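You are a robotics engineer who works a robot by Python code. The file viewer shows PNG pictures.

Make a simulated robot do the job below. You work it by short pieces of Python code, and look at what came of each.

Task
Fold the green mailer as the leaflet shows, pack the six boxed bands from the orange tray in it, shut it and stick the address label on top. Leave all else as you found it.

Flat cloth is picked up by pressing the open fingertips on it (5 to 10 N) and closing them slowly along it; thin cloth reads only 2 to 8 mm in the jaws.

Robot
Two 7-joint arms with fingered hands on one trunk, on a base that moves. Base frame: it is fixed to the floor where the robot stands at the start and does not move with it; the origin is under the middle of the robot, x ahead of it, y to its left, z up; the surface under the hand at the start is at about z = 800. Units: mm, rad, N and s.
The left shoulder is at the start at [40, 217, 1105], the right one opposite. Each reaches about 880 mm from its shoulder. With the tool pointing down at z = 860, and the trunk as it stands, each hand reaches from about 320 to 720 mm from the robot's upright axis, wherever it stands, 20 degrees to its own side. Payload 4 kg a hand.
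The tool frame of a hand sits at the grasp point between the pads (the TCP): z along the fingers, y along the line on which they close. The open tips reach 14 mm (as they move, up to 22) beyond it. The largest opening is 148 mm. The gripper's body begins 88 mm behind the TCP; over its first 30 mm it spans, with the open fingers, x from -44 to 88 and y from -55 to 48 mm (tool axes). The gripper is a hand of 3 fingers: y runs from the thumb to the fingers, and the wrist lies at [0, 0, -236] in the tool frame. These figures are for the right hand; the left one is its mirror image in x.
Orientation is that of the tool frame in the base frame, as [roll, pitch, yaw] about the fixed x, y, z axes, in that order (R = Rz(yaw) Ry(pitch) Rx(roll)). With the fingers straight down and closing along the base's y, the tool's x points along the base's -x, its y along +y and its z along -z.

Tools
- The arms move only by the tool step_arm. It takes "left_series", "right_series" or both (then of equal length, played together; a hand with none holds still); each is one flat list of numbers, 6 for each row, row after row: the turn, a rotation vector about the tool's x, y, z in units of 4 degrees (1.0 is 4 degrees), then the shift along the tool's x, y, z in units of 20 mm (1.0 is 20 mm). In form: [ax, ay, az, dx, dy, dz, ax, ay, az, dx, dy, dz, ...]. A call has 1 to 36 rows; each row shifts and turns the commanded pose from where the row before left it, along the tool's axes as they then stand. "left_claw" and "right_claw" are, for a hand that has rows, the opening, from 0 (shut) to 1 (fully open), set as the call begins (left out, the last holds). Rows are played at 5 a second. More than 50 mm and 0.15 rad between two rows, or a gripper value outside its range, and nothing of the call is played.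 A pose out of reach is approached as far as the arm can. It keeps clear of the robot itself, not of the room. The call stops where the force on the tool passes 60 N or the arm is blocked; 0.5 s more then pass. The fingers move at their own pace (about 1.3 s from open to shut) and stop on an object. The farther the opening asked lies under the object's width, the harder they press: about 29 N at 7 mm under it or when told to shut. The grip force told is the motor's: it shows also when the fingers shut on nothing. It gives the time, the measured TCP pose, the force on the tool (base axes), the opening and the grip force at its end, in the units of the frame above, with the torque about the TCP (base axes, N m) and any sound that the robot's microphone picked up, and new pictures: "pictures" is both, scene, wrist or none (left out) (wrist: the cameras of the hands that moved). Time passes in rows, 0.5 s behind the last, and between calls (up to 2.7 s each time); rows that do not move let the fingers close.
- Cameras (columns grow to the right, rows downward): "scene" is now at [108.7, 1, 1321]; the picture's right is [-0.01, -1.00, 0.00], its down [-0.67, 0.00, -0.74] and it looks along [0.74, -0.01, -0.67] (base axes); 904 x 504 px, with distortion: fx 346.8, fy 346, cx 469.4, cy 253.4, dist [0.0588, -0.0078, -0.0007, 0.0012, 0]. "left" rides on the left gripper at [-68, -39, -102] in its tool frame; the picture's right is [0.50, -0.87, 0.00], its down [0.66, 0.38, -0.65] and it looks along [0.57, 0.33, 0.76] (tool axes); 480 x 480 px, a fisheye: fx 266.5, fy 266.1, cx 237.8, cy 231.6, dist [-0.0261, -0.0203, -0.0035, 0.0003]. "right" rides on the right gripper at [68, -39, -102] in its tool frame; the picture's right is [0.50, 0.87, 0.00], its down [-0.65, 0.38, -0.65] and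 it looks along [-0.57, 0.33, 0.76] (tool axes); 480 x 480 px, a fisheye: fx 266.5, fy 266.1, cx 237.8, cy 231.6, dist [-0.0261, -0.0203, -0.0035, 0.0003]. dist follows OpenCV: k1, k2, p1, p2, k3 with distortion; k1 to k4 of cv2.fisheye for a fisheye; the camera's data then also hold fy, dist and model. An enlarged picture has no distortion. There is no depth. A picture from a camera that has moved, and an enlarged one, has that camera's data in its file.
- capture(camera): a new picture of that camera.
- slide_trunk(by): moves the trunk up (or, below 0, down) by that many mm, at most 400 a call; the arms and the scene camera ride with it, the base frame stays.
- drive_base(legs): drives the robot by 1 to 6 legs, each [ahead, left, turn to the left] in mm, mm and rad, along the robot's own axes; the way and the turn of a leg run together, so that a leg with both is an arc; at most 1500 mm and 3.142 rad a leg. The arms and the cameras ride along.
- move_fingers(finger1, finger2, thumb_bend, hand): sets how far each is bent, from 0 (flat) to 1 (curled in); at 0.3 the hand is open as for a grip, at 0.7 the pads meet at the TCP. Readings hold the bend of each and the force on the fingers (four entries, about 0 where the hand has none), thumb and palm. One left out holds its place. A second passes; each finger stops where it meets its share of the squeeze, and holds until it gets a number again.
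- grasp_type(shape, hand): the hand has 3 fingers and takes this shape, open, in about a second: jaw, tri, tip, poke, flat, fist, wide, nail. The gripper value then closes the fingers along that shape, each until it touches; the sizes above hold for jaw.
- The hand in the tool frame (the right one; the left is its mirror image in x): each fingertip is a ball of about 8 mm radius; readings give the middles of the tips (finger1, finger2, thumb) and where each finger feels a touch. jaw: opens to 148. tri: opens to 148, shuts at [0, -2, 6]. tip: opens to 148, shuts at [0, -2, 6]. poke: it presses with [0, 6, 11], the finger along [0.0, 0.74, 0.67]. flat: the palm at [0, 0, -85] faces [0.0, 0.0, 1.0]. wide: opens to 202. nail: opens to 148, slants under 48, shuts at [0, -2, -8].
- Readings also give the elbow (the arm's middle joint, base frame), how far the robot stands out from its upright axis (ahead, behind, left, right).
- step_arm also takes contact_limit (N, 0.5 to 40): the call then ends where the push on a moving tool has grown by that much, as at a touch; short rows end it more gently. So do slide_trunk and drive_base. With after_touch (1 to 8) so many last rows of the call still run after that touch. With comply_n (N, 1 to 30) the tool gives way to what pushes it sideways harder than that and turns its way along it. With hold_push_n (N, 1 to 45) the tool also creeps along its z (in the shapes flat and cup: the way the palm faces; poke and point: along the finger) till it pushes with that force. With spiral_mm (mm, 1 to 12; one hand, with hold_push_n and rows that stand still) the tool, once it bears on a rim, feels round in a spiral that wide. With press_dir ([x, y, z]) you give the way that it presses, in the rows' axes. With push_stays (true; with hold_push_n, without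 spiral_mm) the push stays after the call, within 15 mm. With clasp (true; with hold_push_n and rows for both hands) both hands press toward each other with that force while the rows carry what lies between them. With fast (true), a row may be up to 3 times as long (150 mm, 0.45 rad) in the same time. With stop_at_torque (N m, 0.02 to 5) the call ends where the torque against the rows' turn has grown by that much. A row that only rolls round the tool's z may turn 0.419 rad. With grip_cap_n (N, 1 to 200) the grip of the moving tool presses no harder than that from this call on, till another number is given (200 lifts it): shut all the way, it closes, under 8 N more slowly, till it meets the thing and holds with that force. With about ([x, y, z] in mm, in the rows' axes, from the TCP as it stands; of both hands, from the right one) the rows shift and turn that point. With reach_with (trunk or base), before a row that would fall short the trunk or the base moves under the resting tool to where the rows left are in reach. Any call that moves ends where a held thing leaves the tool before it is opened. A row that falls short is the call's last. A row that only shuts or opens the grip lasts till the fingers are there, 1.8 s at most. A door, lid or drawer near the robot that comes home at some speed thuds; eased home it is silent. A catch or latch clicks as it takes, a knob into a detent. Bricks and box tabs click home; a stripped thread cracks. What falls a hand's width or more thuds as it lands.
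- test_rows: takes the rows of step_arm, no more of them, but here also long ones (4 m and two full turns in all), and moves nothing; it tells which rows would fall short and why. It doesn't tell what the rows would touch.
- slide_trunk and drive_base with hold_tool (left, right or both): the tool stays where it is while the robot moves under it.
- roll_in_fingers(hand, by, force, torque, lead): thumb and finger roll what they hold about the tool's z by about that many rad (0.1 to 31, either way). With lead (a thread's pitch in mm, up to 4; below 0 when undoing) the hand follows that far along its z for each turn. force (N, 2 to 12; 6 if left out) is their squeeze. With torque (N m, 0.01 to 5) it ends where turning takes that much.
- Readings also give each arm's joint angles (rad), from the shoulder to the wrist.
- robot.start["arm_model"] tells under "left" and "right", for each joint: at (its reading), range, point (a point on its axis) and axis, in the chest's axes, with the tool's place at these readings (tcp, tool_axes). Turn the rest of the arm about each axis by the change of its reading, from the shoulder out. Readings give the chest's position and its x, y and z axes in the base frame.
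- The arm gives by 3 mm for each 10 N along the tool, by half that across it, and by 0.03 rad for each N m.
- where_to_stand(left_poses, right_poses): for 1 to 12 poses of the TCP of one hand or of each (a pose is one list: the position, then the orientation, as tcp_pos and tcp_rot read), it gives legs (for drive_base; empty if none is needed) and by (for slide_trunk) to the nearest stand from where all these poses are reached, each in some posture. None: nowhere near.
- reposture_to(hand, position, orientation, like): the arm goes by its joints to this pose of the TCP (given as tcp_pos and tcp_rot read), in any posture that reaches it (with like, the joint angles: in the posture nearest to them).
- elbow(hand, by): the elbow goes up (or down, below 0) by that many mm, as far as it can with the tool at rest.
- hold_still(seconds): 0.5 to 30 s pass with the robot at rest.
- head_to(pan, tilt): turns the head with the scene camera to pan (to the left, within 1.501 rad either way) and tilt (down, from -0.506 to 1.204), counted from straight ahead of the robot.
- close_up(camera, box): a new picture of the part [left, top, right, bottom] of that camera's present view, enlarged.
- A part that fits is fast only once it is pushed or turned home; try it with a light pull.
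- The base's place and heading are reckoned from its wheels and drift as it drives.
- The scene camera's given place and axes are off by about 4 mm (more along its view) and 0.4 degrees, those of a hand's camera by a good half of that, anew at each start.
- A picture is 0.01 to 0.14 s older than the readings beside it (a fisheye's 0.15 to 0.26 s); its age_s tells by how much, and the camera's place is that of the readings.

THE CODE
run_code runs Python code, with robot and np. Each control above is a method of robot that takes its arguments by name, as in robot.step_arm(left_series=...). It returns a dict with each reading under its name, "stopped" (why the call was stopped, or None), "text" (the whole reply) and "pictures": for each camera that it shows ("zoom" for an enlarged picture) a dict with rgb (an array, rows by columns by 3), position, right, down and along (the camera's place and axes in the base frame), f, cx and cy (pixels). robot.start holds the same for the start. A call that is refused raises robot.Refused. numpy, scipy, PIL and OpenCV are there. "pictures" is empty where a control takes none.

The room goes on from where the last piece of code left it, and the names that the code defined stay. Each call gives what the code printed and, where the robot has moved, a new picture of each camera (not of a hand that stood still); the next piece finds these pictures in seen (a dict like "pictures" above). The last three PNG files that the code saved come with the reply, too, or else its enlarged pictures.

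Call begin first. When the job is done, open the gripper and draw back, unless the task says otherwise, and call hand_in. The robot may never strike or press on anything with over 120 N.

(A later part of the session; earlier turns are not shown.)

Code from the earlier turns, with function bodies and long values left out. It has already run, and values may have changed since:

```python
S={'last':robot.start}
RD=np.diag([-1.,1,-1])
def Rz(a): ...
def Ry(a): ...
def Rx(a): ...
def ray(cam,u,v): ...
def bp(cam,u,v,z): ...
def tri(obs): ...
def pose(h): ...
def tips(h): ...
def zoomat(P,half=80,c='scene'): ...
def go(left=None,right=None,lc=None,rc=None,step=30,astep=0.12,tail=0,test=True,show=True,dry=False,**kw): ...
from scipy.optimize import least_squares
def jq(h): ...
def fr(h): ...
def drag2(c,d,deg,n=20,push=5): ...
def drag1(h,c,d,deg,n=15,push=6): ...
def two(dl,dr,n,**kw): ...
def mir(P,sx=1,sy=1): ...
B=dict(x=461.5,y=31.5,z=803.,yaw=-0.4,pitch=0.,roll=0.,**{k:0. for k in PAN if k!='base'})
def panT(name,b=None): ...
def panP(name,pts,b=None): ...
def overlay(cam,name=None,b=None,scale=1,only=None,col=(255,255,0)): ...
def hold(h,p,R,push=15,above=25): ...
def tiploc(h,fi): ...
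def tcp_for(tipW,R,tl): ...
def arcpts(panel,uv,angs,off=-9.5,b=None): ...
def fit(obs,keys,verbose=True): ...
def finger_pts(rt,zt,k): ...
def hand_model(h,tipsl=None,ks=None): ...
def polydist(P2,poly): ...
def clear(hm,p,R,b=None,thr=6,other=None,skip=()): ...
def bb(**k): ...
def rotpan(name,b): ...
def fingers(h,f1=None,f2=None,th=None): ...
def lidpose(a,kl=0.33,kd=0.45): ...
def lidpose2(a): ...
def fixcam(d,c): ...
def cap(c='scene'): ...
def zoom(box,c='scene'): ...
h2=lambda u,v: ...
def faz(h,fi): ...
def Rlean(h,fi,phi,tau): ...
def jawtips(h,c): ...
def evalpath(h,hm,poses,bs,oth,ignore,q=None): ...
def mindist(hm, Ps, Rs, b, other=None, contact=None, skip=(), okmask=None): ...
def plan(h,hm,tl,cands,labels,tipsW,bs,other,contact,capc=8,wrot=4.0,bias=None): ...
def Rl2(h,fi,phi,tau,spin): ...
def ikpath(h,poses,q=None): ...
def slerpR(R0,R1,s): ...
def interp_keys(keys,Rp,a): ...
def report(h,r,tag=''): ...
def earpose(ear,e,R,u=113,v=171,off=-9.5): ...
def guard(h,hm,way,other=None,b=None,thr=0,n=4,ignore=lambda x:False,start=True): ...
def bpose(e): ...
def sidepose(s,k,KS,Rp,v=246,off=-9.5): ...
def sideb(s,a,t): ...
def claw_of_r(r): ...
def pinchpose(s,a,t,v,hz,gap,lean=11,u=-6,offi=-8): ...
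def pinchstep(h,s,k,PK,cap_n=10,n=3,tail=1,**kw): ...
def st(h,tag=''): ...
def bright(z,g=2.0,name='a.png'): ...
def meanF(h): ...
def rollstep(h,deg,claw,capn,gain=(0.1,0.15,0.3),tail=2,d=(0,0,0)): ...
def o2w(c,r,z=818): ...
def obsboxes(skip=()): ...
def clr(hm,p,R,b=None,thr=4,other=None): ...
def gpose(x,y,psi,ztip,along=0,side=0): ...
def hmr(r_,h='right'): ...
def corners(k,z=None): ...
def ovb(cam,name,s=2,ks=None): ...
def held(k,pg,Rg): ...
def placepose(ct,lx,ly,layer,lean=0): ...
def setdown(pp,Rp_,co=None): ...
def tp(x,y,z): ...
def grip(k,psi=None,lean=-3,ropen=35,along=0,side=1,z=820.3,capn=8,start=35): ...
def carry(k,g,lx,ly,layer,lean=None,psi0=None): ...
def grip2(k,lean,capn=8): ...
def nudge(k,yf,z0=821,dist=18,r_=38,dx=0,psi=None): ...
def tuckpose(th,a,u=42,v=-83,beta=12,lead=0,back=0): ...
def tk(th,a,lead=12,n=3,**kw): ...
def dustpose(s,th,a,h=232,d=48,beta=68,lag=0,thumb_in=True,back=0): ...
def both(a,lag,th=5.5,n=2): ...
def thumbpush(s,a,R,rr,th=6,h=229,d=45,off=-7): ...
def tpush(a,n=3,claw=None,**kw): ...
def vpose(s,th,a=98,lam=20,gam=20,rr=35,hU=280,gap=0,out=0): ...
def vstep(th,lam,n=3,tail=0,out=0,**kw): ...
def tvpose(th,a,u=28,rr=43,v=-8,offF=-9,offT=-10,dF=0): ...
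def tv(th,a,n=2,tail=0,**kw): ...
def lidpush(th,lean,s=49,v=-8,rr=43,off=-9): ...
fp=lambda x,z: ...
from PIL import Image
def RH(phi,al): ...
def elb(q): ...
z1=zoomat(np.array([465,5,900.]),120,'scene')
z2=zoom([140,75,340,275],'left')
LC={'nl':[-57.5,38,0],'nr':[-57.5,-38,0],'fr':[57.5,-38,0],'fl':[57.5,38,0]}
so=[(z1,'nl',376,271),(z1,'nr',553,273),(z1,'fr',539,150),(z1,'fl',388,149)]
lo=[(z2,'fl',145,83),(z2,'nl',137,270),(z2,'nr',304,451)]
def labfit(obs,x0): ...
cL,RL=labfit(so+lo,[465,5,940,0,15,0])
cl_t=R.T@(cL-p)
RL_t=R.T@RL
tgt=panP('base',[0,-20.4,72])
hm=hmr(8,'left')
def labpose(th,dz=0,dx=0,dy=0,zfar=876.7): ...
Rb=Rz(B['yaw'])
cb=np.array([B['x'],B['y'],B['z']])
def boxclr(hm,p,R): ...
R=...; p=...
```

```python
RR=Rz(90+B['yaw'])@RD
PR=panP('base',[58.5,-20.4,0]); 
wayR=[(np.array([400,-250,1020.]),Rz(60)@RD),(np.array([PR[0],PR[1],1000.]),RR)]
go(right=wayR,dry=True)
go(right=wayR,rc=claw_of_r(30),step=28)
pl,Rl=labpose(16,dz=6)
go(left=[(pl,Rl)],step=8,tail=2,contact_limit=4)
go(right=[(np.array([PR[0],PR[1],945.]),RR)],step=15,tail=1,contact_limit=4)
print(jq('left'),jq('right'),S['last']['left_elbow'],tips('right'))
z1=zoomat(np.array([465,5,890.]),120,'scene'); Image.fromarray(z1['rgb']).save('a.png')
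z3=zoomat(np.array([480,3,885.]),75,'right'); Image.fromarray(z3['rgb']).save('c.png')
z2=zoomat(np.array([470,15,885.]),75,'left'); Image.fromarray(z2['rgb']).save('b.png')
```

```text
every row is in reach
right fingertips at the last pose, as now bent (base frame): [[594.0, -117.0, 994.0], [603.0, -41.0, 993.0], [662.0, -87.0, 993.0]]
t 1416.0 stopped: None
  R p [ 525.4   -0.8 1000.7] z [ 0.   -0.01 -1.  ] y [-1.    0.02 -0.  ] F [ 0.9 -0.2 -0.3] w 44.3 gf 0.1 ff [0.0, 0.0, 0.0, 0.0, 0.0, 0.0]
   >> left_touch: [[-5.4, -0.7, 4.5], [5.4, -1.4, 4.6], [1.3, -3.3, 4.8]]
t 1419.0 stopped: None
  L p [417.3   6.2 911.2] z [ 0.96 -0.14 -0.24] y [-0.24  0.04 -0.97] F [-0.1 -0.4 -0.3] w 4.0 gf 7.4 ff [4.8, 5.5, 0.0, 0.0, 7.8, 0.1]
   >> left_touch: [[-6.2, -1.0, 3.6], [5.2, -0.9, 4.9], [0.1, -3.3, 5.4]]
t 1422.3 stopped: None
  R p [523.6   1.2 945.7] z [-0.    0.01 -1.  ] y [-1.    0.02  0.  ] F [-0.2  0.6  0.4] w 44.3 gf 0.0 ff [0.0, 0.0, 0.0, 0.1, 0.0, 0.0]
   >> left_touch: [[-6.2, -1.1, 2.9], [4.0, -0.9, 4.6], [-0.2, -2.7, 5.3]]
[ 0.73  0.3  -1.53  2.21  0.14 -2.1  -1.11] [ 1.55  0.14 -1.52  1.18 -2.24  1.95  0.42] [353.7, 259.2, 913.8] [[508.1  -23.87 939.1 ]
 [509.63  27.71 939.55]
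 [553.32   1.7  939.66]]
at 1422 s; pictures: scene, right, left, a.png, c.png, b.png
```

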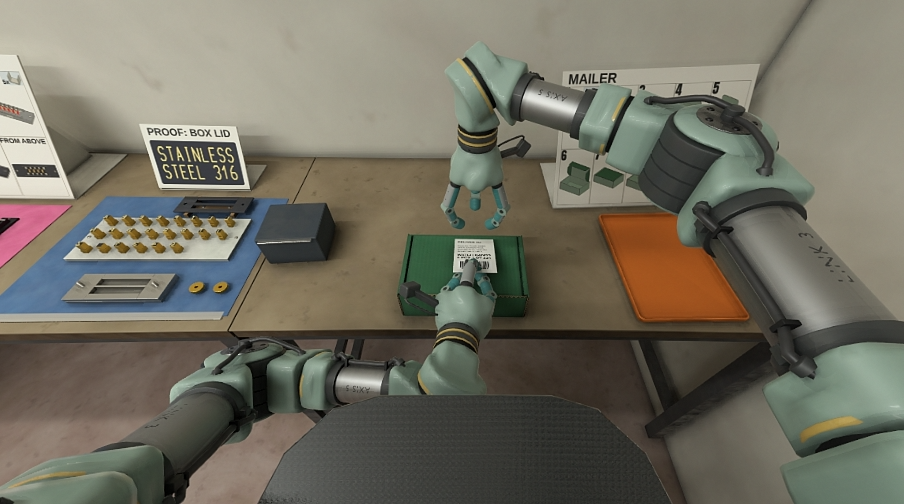

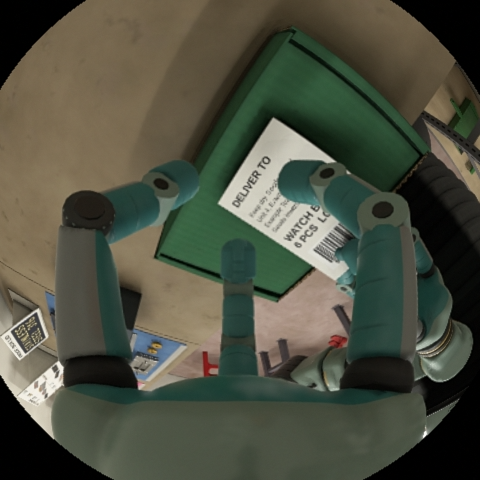

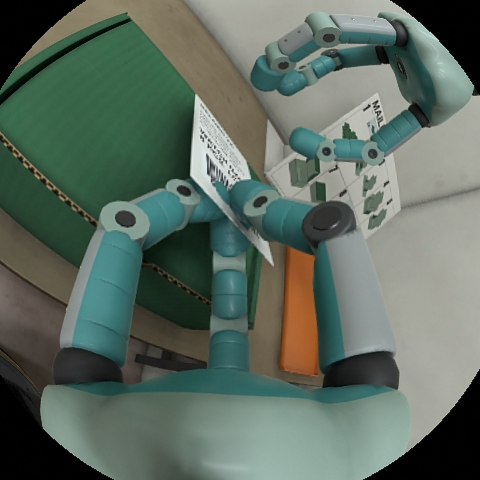

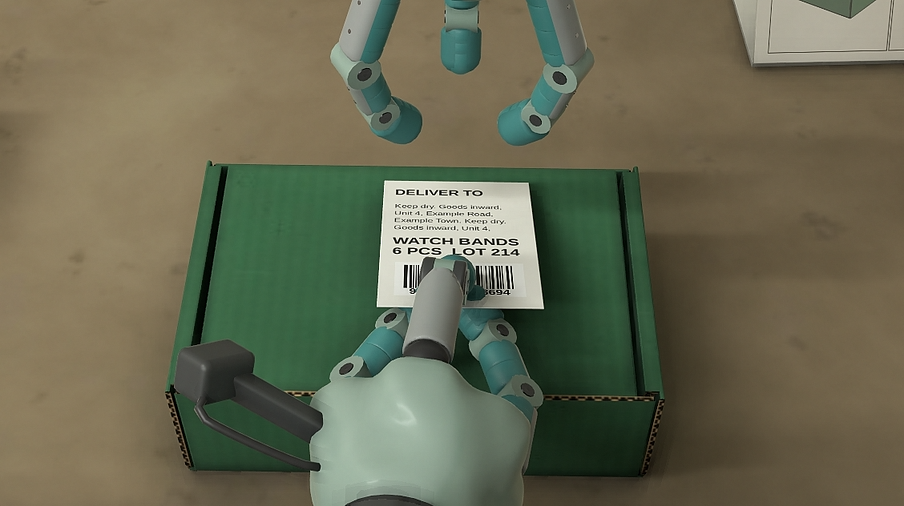

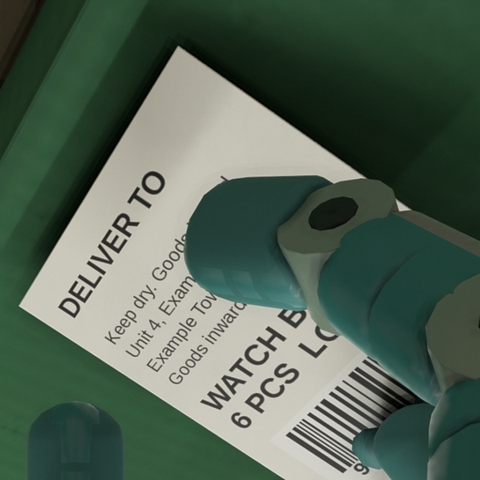

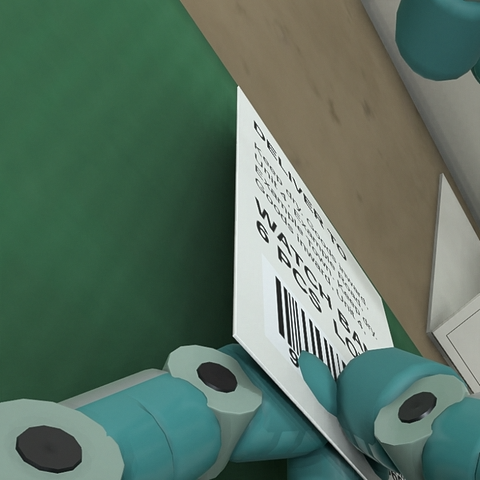

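```python
obs=[(z1,'nl',377,306),(z1,'nr',543,309),(z1,'fr',529,183),(z1,'fl',385,181),(z3,'fr',177,46),(z3,'fl',19,305),(z2,'fl',238,86),(z2,'nl',233,335)]
cL,RL=labfit(obs,[465,5,900,0,15,0])
for k in LC: 
    Wp=cL+RL@np.array(LC[k],float); print(k,Wp,(Wp-cb)@Rb)
cr=seen['right']
try: cr=cap('right')
except Exception as e: print(e)
print('fr',tri([(z1,529,183),(z3,177,46)]),'fl',tri([(z1,385,181),(z3,19,305)]))
print('box back corners',tri([(z1,637,168),(cr,292,28)]),tri([(z1,209,162),(cr,155,258)]))
for nm,uv in (('BR',(637,168)),('BL',(209,162)),('FL',(166,390)),('FR',(664,398)),('lid back mid',(420,167))):
    w=bp(z1,*uv,877); print(nm,(w-cb)@Rb)
```

```text
fit [464.37   2.97 901.36  -0.62  16.88  -0.72] res [1.92 0.39 0.59 1.46 1.12 1.64 0.91 1.88]
nl [409.62  41.55 917.6 ] [-55.63  17.58 114.8 ]
nr [409.08 -34.44 918.52] [-55.11 -58.41 115.72]
fr [519.12 -35.62 885.12] [ 54.94 -58.06  82.32]
fl [519.66  40.37 884.2 ] [54.41 17.93 81.4 ]
fr (array([518.85, -35.83, 885.26]), [np.float64(0.8393587216078824), np.float64(0.8393587216079024)]) fl (array([518.94,  39.91, 885.89]), [np.float64(1.1921309158937696), np.float64(1.1921309158937279)])
box back corners (array([538.92, -95.04, 876.24]), [np.float64(0.09262179454635257), np.float64(0.09262179454635854)]) (array([542.85, 136.8 , 874.51]), [np.float64(1.7924416445567495), np.float64(1.7924416445568296)])
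BR [  74.82 -116.95   74.2 ]
BL [ 75.83 115.39  74.2 ]
FL [-73.34 116.13  74.2 ]
FR [ -74.31 -117.     74.2 ]
lid back mid [73.79  0.57 74.2 ]
at 1422 s; pictures: none, as the robot has not moved
```

```python
pl,Rl=labpose(15.5,dz=-2.5,dx=3,dy=-0.5)
print(pl,[boxclr(hmr(r_,'left'),pl,Rl) for r_ in (8,16)])
p0,_=pose('left')
go(left=[(np.array([pl[0],pl[1],p0[2]-2]),Rl,2),(pl,Rl,4)],tail=2,contact_limit=2.5)
print(meanF('left'))
go(right=[(np.array([PR[0],PR[1],906.]),RR)],step=10,tail=1,contact_limit=3)
z1=zoomat(np.array([480,5,880.]),100,'scene'); Image.fromarray(z1['rgb']).save('a.png')
z3=zoomat(np.array([500,3,880.]),65,'right'); Image.fromarray(z3['rgb']).save('c.png')
z2=zoomat(np.array([490,15,880.]),65,'left'); Image.fromarray(z2['rgb']).save('b.png')
```

```text
[419.67   5.58 901.58] [(np.float64(5.4), 'f0p', array([-81.,  24.,  87.])), (np.float64(3.0), 'f0m', array([-75.,  25.,  84.]))]
t 1424.1 stopped: None
  L p [418.8   4.7 902.8] z [ 0.96 -0.14 -0.23] y [-0.23  0.03 -0.97] F [0.1 0.5 0.5] w 4.0 gf 6.8 ff [4.8, 5.5, 0.0, 0.0, 7.9, 0.0]
   >> left_touch: [[-5.8, -1.3, 3.8], [4.7, -1.5, 4.5], [0.4, -3.0, 5.7]]
[-0.23  0.05 -0.25]
t 1426.2 stopped: None
  R p [522.8   2.7 906. ] z [-0. -0. -1.] y [-1.    0.01  0.  ] F [-0.7 -0.4  0.7] w 44.3 gf 0.1 ff [0.0, 0.0, 0.0, 0.0, 0.0, 0.0]
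   >> left_touch: [[-5.9, -0.2, 3.8], [4.7, -0.5, 5.0], [-0.2, -3.0, 5.4]]
at 1426 s; pictures: scene, right, left, a.png, c.png, b.png
```

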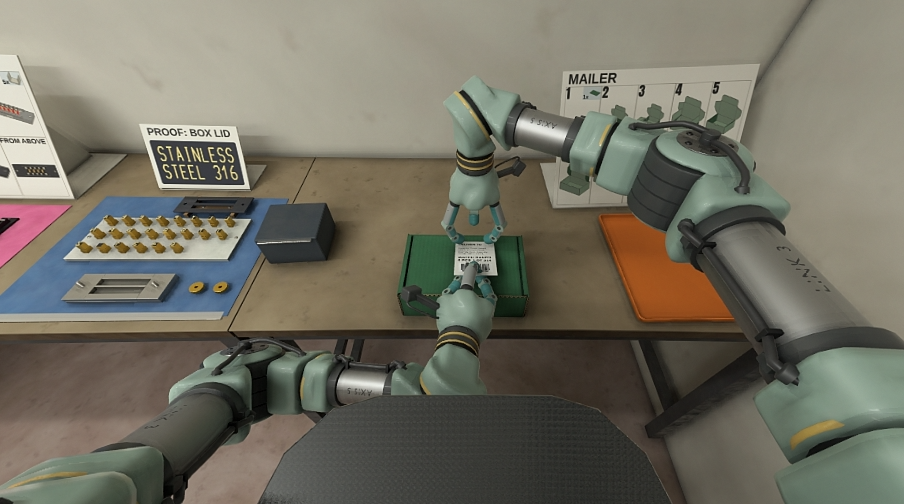

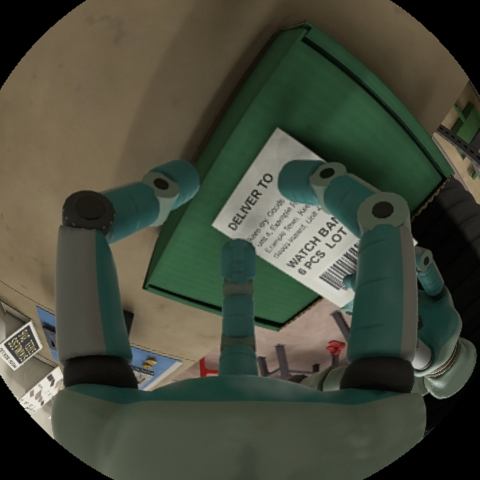

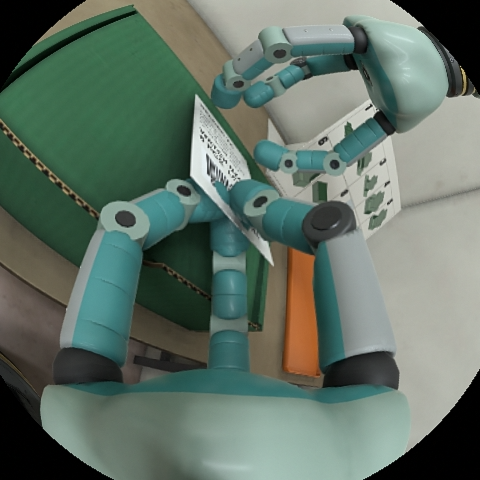

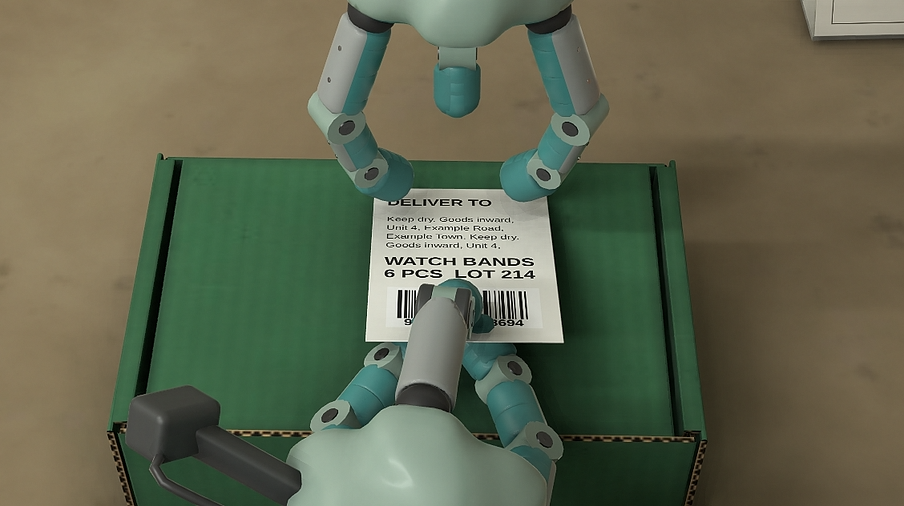

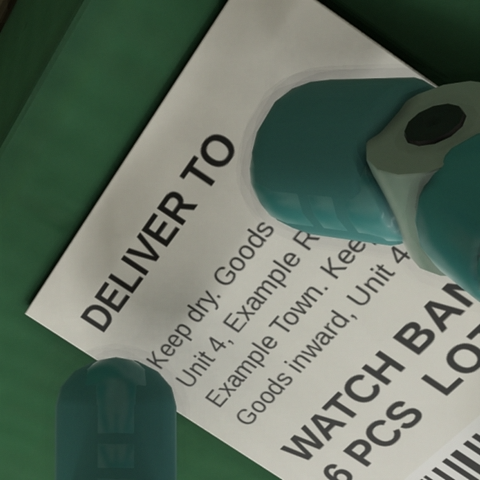

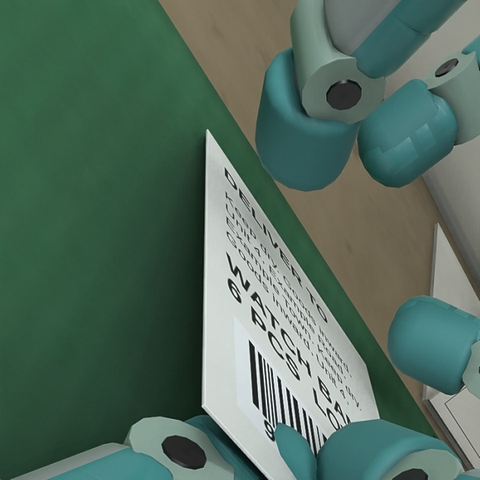

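```python
r=go(right=[(np.array([PR[0],PR[1],890.]),RR)],step=2,contact_limit=1.5)
p,R=pose('right')
r=go(right=[(p,R,6)],hold_push_n=3.5,push_stays=True)
print(meanF('right'),meanF('left'),S['last'].get('right_touch'))
z1=zoomat(np.array([480,5,880.]),100,'scene'); Image.fromarray(z1['rgb']).save('a.png')
z2=zoomat(np.array([490,15,880.]),65,'left'); Image.fromarray(z2['rgb']).save('b.png')
```

```text
t 1428.4 stopped: stopped in row 8 (right hand): the force on the tool changed by as much as was asked; the commanded pose now lies on the row's line, as far along as the tool got
  R p [523.9   2.3 894.2] z [-0.  0. -1.] y [-1.    0.02  0.  ] F [-0.5 -0.4  0.2] w 44.2 gf 0.2 ff [0.1, 0.1, 0.0, 0.0, 0.1, 0.1]
   >> left_touch: [[-6.1, -0.8, 5.3], [4.9, -0.6, 4.8], [0.5, -2.6, 4.5]]
   >> stopped in row 8 (right hand): the force on the tool changed by as much as was asked; the commanded pose now lies on the row's line, as far along as the tool got
t 1429.8 stopped: None
  R p [524.7   1.8 894.3] z [-0.  0. -1.] y [-1.    0.02  0.  ] F [1.4 0.7 3.1] w 44.4 gf 0.0 ff [2.5, 0.8, 0.0, 0.0, 0.0, 0.1]
   >> left_touch: [[-5.3, -1.7, 5.4], [4.9, -1.4, 4.6], [-0.4, -3.1, 4.7]]
   >> right_touch: [[22.9, 18.3, 13.7], [-23.1, 19.0, 14.7], -]
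[0.04 0.02 3.04] [-0.08  0.27 -0.59] [[22.9, 18.3, 13.7], [-23.1, 19.0, 14.7], None]
at 1430 s; pictures: scene, right, a.png, b.png
```

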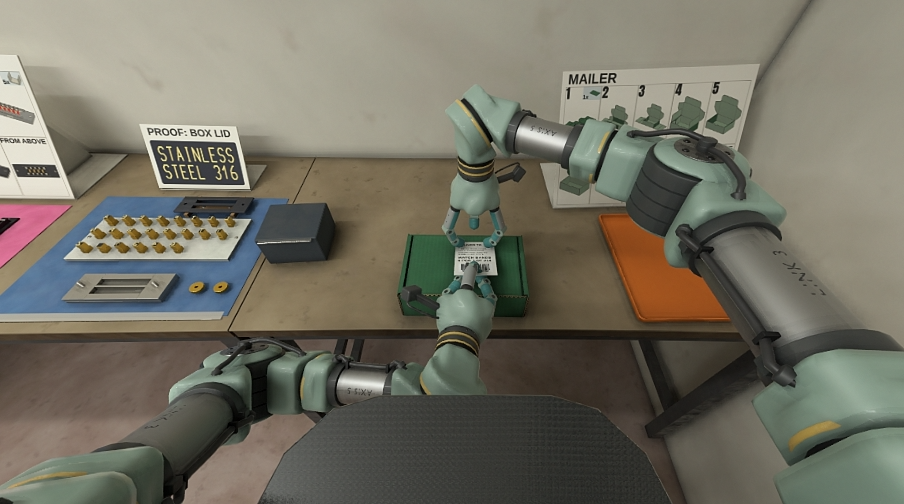

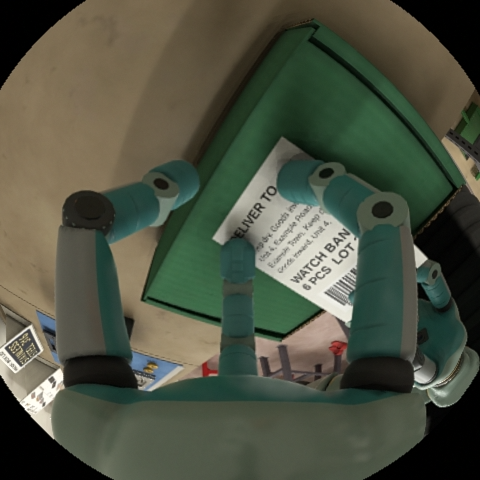

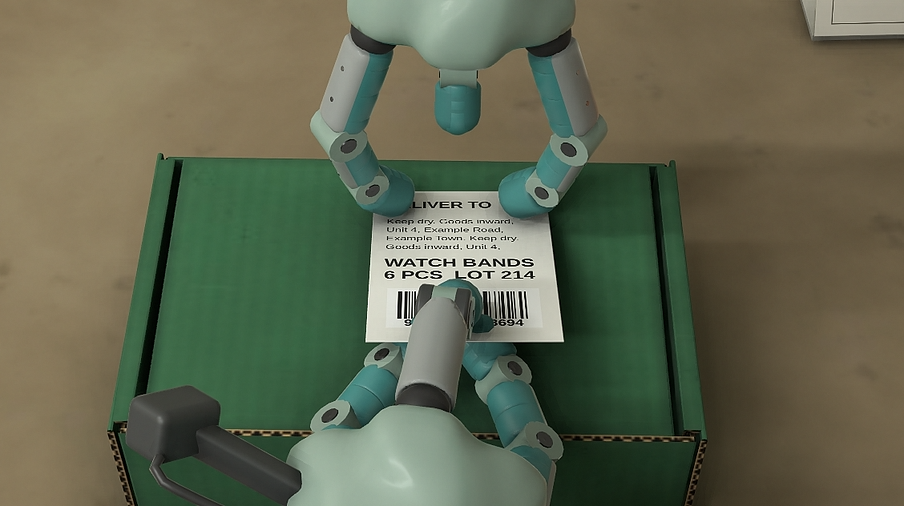

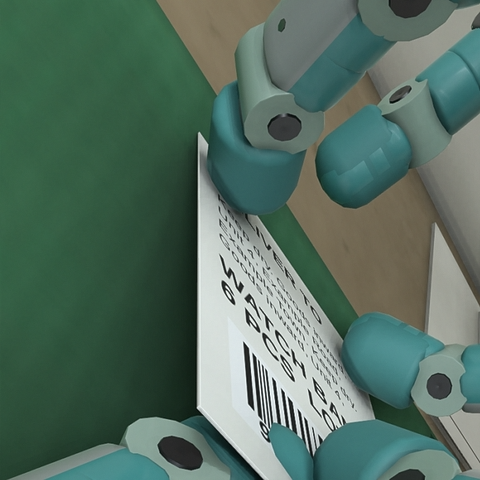

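```python
r=go(left=[(pl,Rl,5)],lc=claw_of_r(16))
print(S['last']['left_fingertips'],meanF('right'))
Image.fromarray(zoomat(np.array([480,5,880.]),100,'scene')['rgb']).save('a.png')
r=go(left=[(pl+np.array([-30,3,2.]),Rl,12)],tail=3)
print(meanF('right'),pose('right')[0])
Image.fromarray(zoomat(np.array([480,5,880.]),100,'scene')['rgb']).save('b.png')
Image.fromarray(zoomat(np.array([450,15,876.]),65,'left')['rgb']).save('c.png')
```

```text
t 1432.0 stopped: None
  L p [419.9   5.5 900.2] z [ 0.96 -0.14 -0.23] y [-0.23  0.03 -0.97] F [-0.2 -0.1 -1. ] w 19.6 gf 0.1 ff [0.2, 0.1, 0.0, 0.0, 0.0, 0.0]
   >> right_touch: [[22.6, 20.1, 14.9], [-23.3, 18.2, 14.7], -]
[[-16.3, 9.9, 6.3], [15.2, 9.4, 6.7], [0.0, -17.1, 6.7]] [0.28 1.14 2.1 ]
t 1435.5 stopped: None
  L p [389.4   9.2 904.1] z [ 0.96 -0.14 -0.24] y [-0.24  0.04 -0.97] F [-0.8  0.5 -0.5] w 19.0 gf 0.0 ff [0.0, 0.0, 0.0, 0.0, 0.0, 0.1]
   >> right_touch: [[28.9, 11.3, 16.2], -, -]
[-0.17 -0.07  0.33] [523.23   2.92 889.  ]
at 1436 s; pictures: scene, right, left, a.png, b.png, c.png
```

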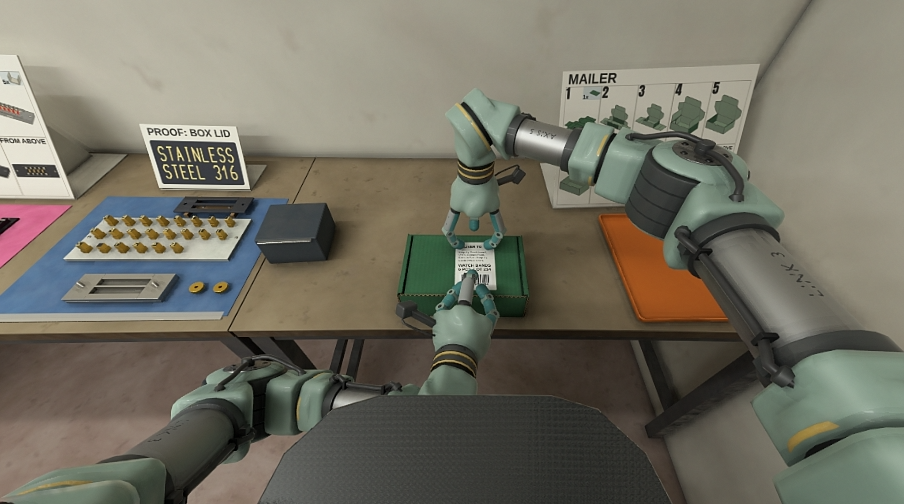

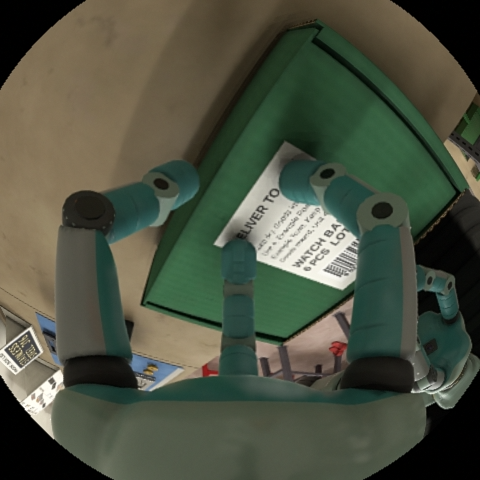

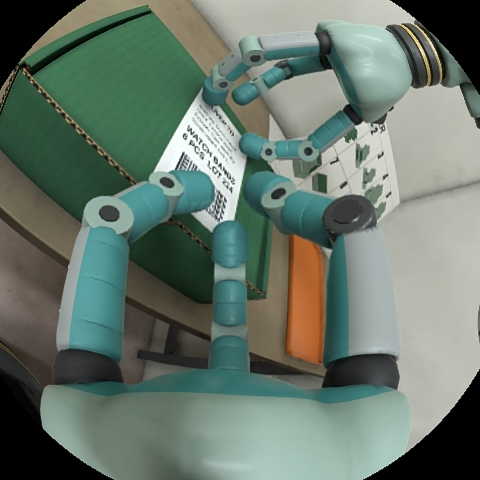

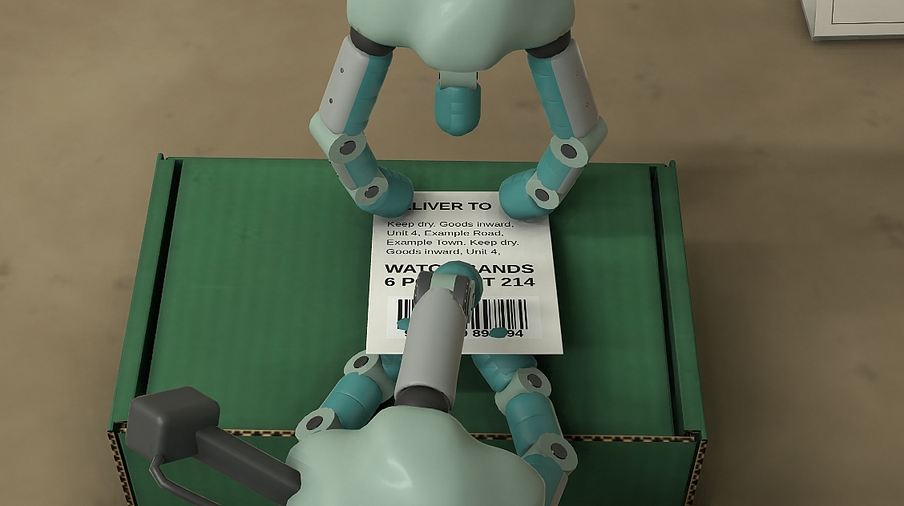

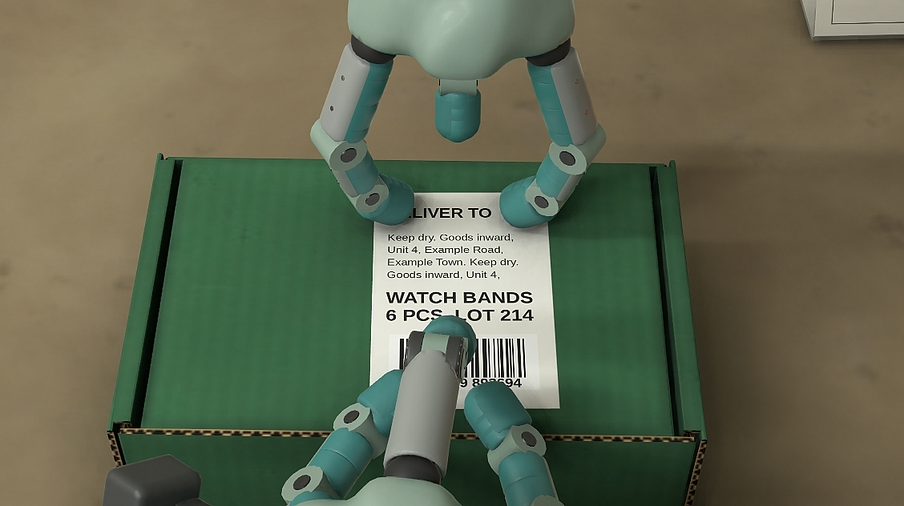

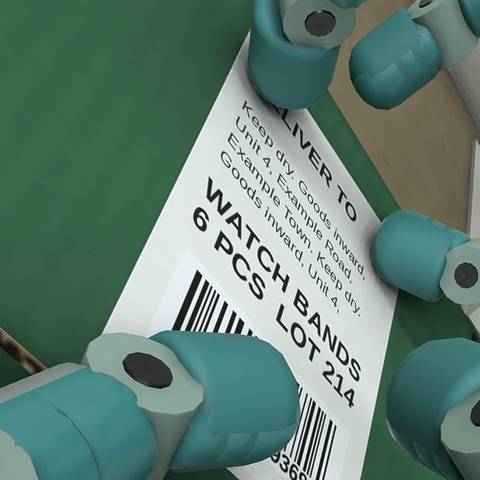

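```python
p,R=pose('left')
way=[(np.array([395,20,950.]),R),(np.array([420,200,985.]),RH(-5,12)),(np.array([420,340,990.]),RH(-5,10))]
go(left=way,step=25)
p,R=pose('right')
r=go(right=[(np.array([PR[0],PR[1],p[2]]),RR,10)],hold_push_n=7)
print(meanF('right'),S['last'].get('right_touch'))
go(right=[(np.array([PR[0],PR[1],915.]),RR)],step=10,tail=1)
z1=zoomat(np.array([465,15,870.]),110,'scene'); Image.fromarray(z1['rgb']).save('a.png')
```

```text
Traceback (most recent call last):
  File "code207", line 4, in <module>
    go(left=way,step=25)
    ~~^^^^^^^^^^^^^^^^^^
  File "code11", line 47, in go
    if 'short' in t: raise RuntimeError('TEST: '+t)
                     ^^^^^^^^^^^^^^^^^^^^^^^^^^^^^^
RuntimeError: TEST: left hand would fall short: row 7, 8, 9, 10, 11, 12, 13, 14, 15 (row 7: joint 4 at its end (1 is at the shoulder); short by 17.0 mm and 0.0 rad; another posture of the arm reaches the last pose; with reach_with the robot looks for a place from which the rows are in reach)
left fingertips at the last pose, as now bent (base frame): [[561.0, 280.0, 982.0], [555.0, 251.0, 982.0], [562.0, 264.0, 1007.0]]
at 1436 s; pictures: scene
```

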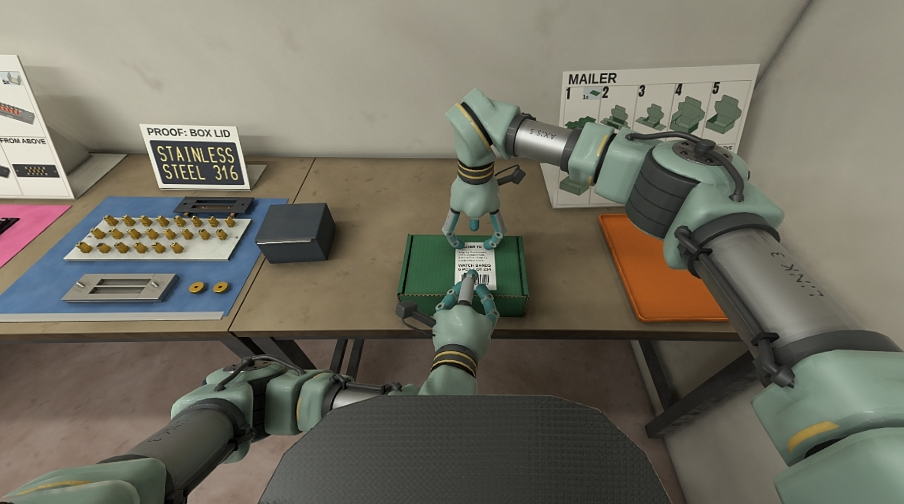

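```python
p,R=pose('left')
way=[(np.array([400,20,935.]),RH(-7,12)),(np.array([425,110,945.]),RH(-5,8)),(np.array([445,200,950.]),RH(-5,5)),(np.array([440,330,955.]),RH(-5,3))]
go(left=way,step=25)
p,R=pose('right')
r=go(right=[(np.array([PR[0],PR[1],p[2]]),RR,10)],hold_push_n=7)
print(meanF('right'),S['last'].get('right_touch'))
go(right=[(np.array([PR[0],PR[1],915.]),RR)],step=10,tail=1)
z1=zoomat(np.array([465,15,870.]),110,'scene'); Image.fromarray(z1['rgb']).save('a.png')
```

```text
t 1439.3 stopped: None
  L p [440.3 330.9 954.9] z [ 0.99 -0.09 -0.05] y [-0.05  0.   -1.  ] F [-0.4  0.5  0.2] w 19.1 gf 0.2 ff [0.0, 0.0, 0.0, 0.0, 0.0, 0.0]
   >> right_touch: [[27.8, 10.6, 14.7], [-27.5, 9.3, 14.8], -]
t 1442.0 stopped: None
  R p [523.4   1.6 887.3] z [-0.  0. -1.] y [-1.    0.02  0.  ] F [-0.9 -1.4  6.3] w 45.1 gf 0.0 ff [5.1, 1.2, 0.0, 0.1, 0.0, 0.1]
   >> right_touch: [[27.2, 10.7, 14.3], [-27.5, 9.6, 14.8], -]
[-0.85 -1.4   6.3 ] [[27.2, 10.7, 14.3], [-27.5, 9.6, 14.8], None]
t 1443.6 stopped: None
  R p [522.6   1.8 913.8] z [-0.  0. -1.] y [-1.    0.02  0.  ] F [-0.3  0.4 -1.3] w 43.9 gf 0.0 ff [0.0, 0.0, 0.0, 0.0, 0.0, 0.0]
at 1444 s; pictures: scene, right, left, a.png
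```

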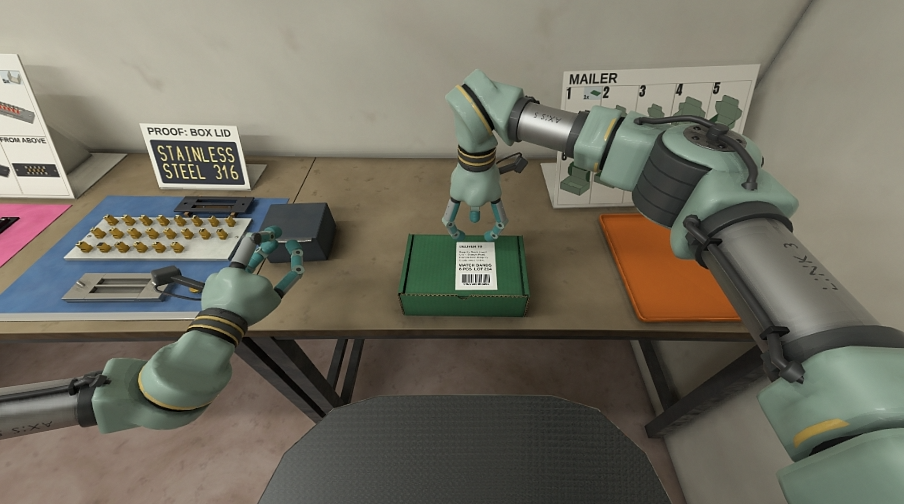

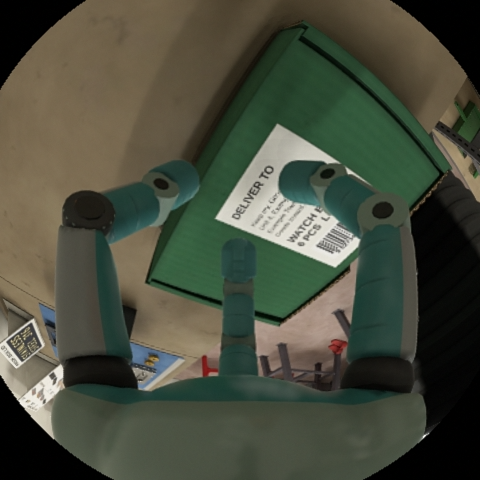

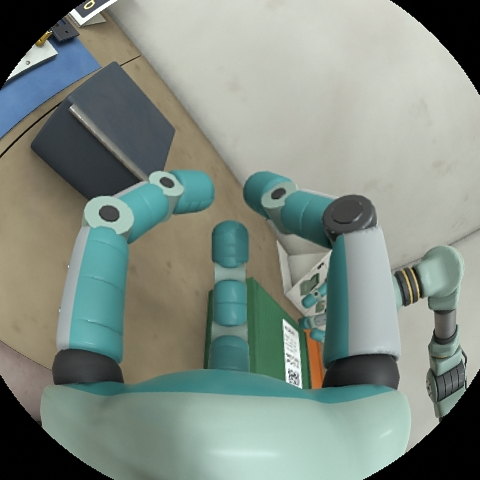

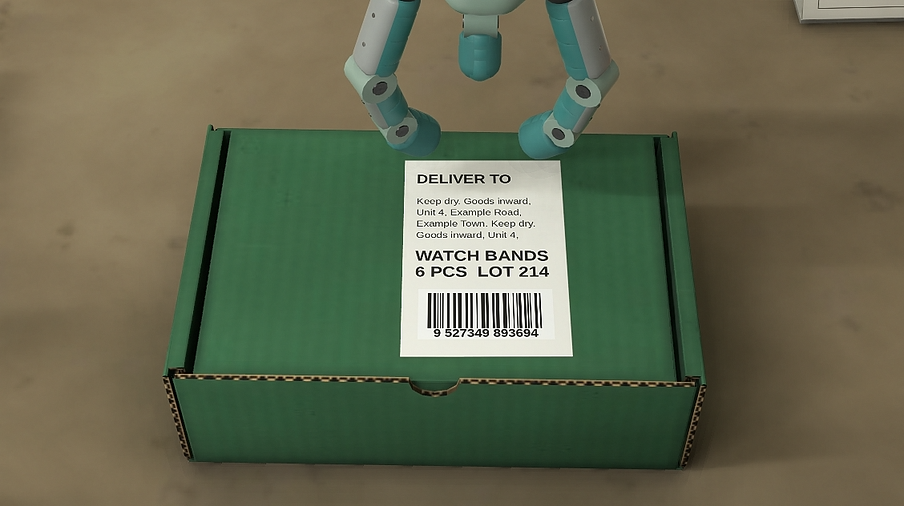

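```python
for nm,uv,z in (('fl',(405,160),875),('fr',(561,161),875),('nr',(573,356),873.5),('nl',(400,356),873.5)):
    print(nm,(bp(z1,*uv,z)-cb)@Rb)
def presslab(lx,N=8,ly=-20.4,n=8):
    Q=panP('base',[lx,ly,0])
    go(right=[(np.array([Q[0],Q[1],903.]),RR)],step=15,show=False)
    go(right=[(np.array([Q[0],Q[1],882.]),RR)],step=3,contact_limit=2,show=False)
    p,R=pose('right')
    r=go(right=[(p,R,n)],hold_push_n=N,show=False)
    print(lx,pose('right')[0],meanF('right'),r.get('right_finger forces'),r.get('heard'))
    go(right=[(np.array([Q[0],Q[1],903.]),RR)],step=8,show=False,tail=1)
presslab(15); presslab(-8); presslab(-28)
go(right=[(np.array([PR[0],PR[1],930.]),RR)],step=20,tail=1)
z1=zoomat(np.array([465,15,870.]),110,'scene'); Image.fromarray(z1['rgb']).save('a.png')
```

```text
fl [56.14 17.37 72.2 ]
fr [ 56.74 -59.18  72.2 ]
nr [-58.56 -60.78  70.7 ]
nl [-59.78  15.03  70.7 ]
15 [480.71   3.64 887.6 ] [ 0.48 -0.76  6.65] [0.0, 0.1, 0.1, 0.0, 8.7, 0.1] None
-8 [457.71   3.36 887.2 ] [ 0.37 -1.36  7.16] [0.0, 0.0, 0.0, 0.1, 8.7, 0.0] None
-28 [439.58   4.51 887.  ] [ 0.31 -0.83  7.48] [0.0, 0.0, 0.0, 0.0, 9.6, 0.1] None
t 1463.5 stopped: None
  R p [524.3   3.2 928.6] z [-0. -0. -1.] y [-1.    0.02  0.  ] F [-0.  -0.6  0.3] w 43.6 gf 0.0 ff [0.0, 0.0, 0.1, 0.0, 0.1, 0.1]
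at 1464 s; pictures: scene, right, a.png
```

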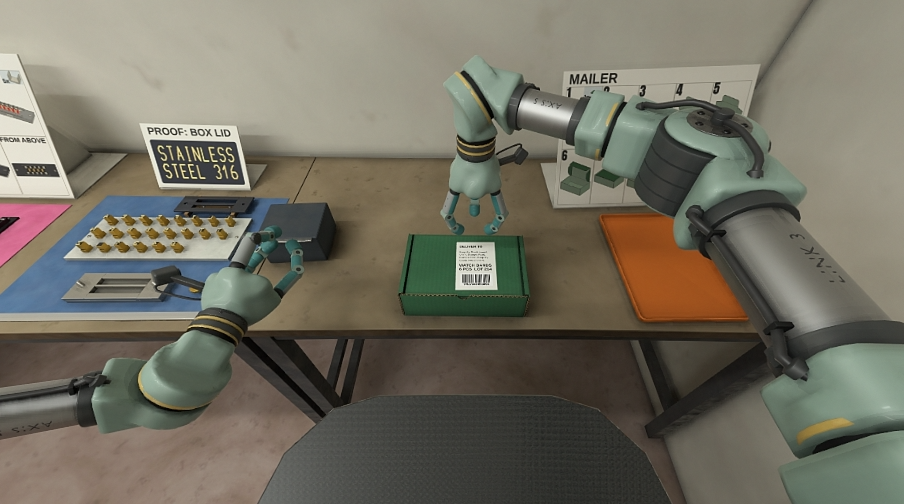

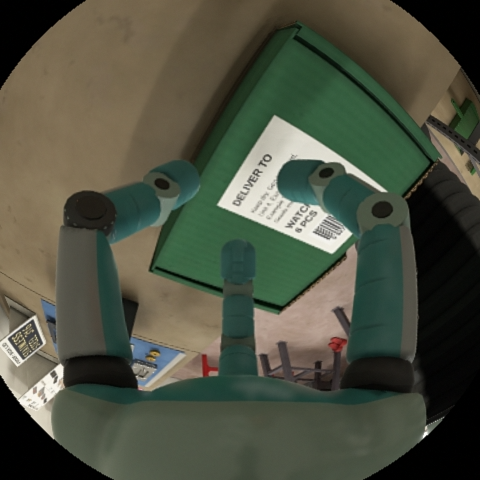

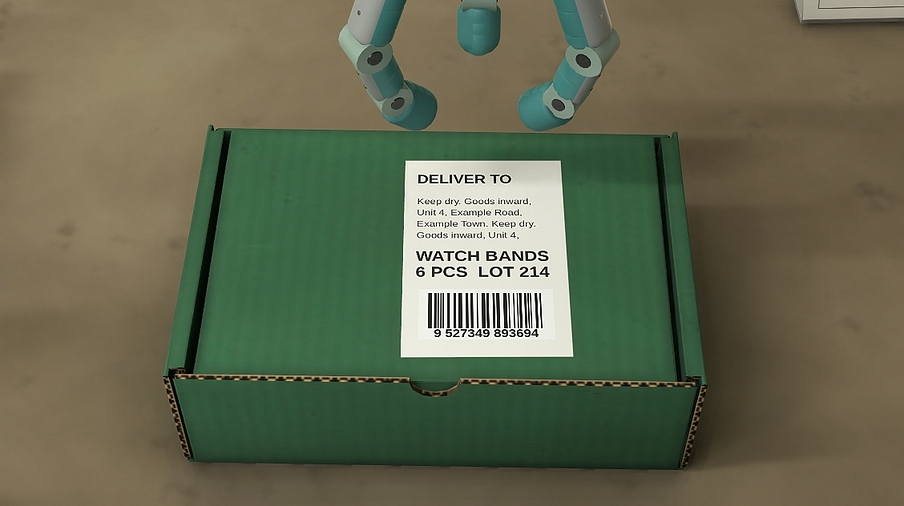

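```python
RR2=Ry(-6)@RR
def presslab2(fx,N=8,ly=-21.5,n=8):
    Q=panP('base',[fx+13.5,ly,0])
    go(right=[(np.array([Q[0],Q[1],903.]),RR2)],step=15,show=False)
    go(right=[(np.array([Q[0],Q[1],880.]),RR2)],step=3,contact_limit=2,show=False)
    p,R=pose('right')
    r=go(right=[(p,R,n)],hold_push_n=N,show=False)
    print(fx,pose('right')[0],meanF('right'),r.get('right_finger forces'),r.get('heard'))
    go(right=[(np.array([Q[0],Q[1],903.]),RR2)],step=8,show=False,tail=1)
presslab2(15,10); presslab2(-15,10); presslab2(-43,8)
go(right=[(np.array([PR[0],PR[1],930.]),RR)],step=20,tail=1)
z1=zoomat(np.array([465,15,870.]),110,'scene'); Image.fromarray(z1['rgb']).save('a.png')
```

```text
15 [493.74   1.23 889.3 ] [-0.8  -0.37  8.43] [5.6, 4.4, 0.0, 0.1, 0.0, 0.1] None
-15 [462.54   1.47 887.4 ] [-1.23 -0.6   8.24] [5.8, 4.4, 0.0, 0.0, 0.0, 0.1] None
-43 [435.37  -0.27 887.  ] [-1.13 -0.76  6.4 ] [6.2, 1.7, 0.1, 0.0, 0.0, 0.0] None
t 1483.3 stopped: None
  R p [522.    1.8 929.8] z [-0.  0. -1.] y [-1.    0.01  0.  ] F [ 0.1  0.4 -0.8] w 44.1 gf 0.1 ff [0.1, 0.0, 0.0, 0.0, 0.1, 0.0]
at 1483 s; pictures: scene, a.png
```

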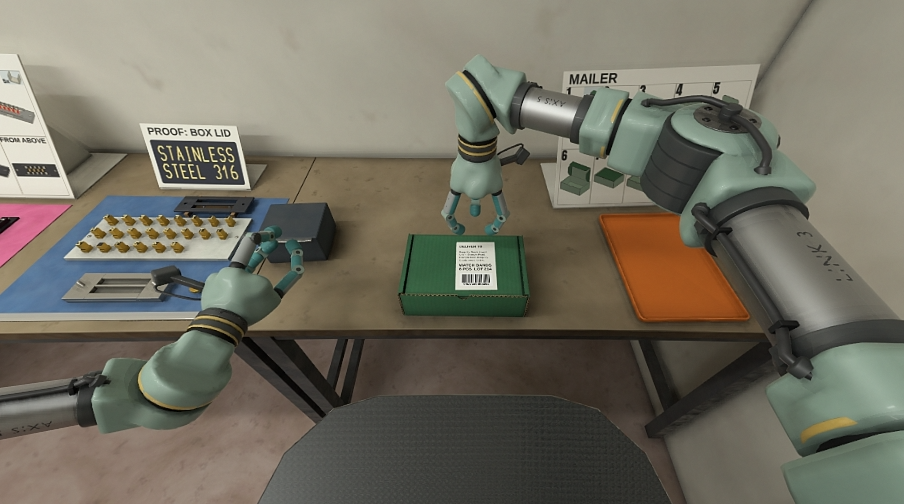

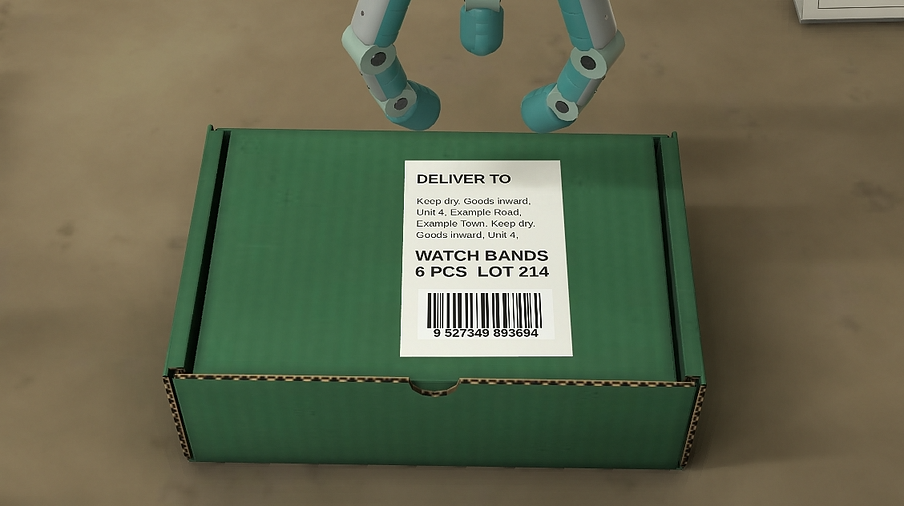

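```python
za=zoomat(np.array([465,15,870.]),110,'scene')
Q=panP('base',[13.5,-24,0])
go(right=[(np.array([Q[0],Q[1],903.]),RR2)],step=15,show=False)
go(right=[(np.array([Q[0],Q[1],880.]),RR2)],step=2,contact_limit=1.5,show=False)
p,R=pose('right')
r=go(right=[(p,R,4)],hold_push_n=2.5,show=False); print(meanF('right'))
p,R=pose('right')
r=go(right=[(p+[0,7,0],R,7),(p+[0,7,0],R,2)],hold_push_n=2.5); print(meanF('right'))
p,R=pose('right')
go(right=[(p+[0,0,15],R,3),(np.array([PR[0],PR[1],930.]),RR)],step=20,tail=1,show=False)
zb=zoomat(np.array([465,15,870.]),110,'scene'); Image.fromarray(zb['rgb']).save('a.png')
Image.fromarray(np.clip(128+2*(zb['rgb'].astype(int)-za['rgb']),0,255).astype('uint8')).save('b.png')
```

```text
[-0.17  0.22  1.99]
t 1490.1 stopped: None
  R p [477.1   5.1 888.4] z [ 0.1  -0.   -0.99] y [-0.99  0.01 -0.1 ] F [ 0.3 -1.2  4.3] w 43.5 gf 0.1 ff [4.1, 0.1, 0.0, 0.0, 0.0, 0.0]
   >> right_touch: [[22.9, 18.8, 15.2], -, -]
[ 0.25 -1.44  3.34]
at 1492 s; pictures: scene, a.png, b.png
```

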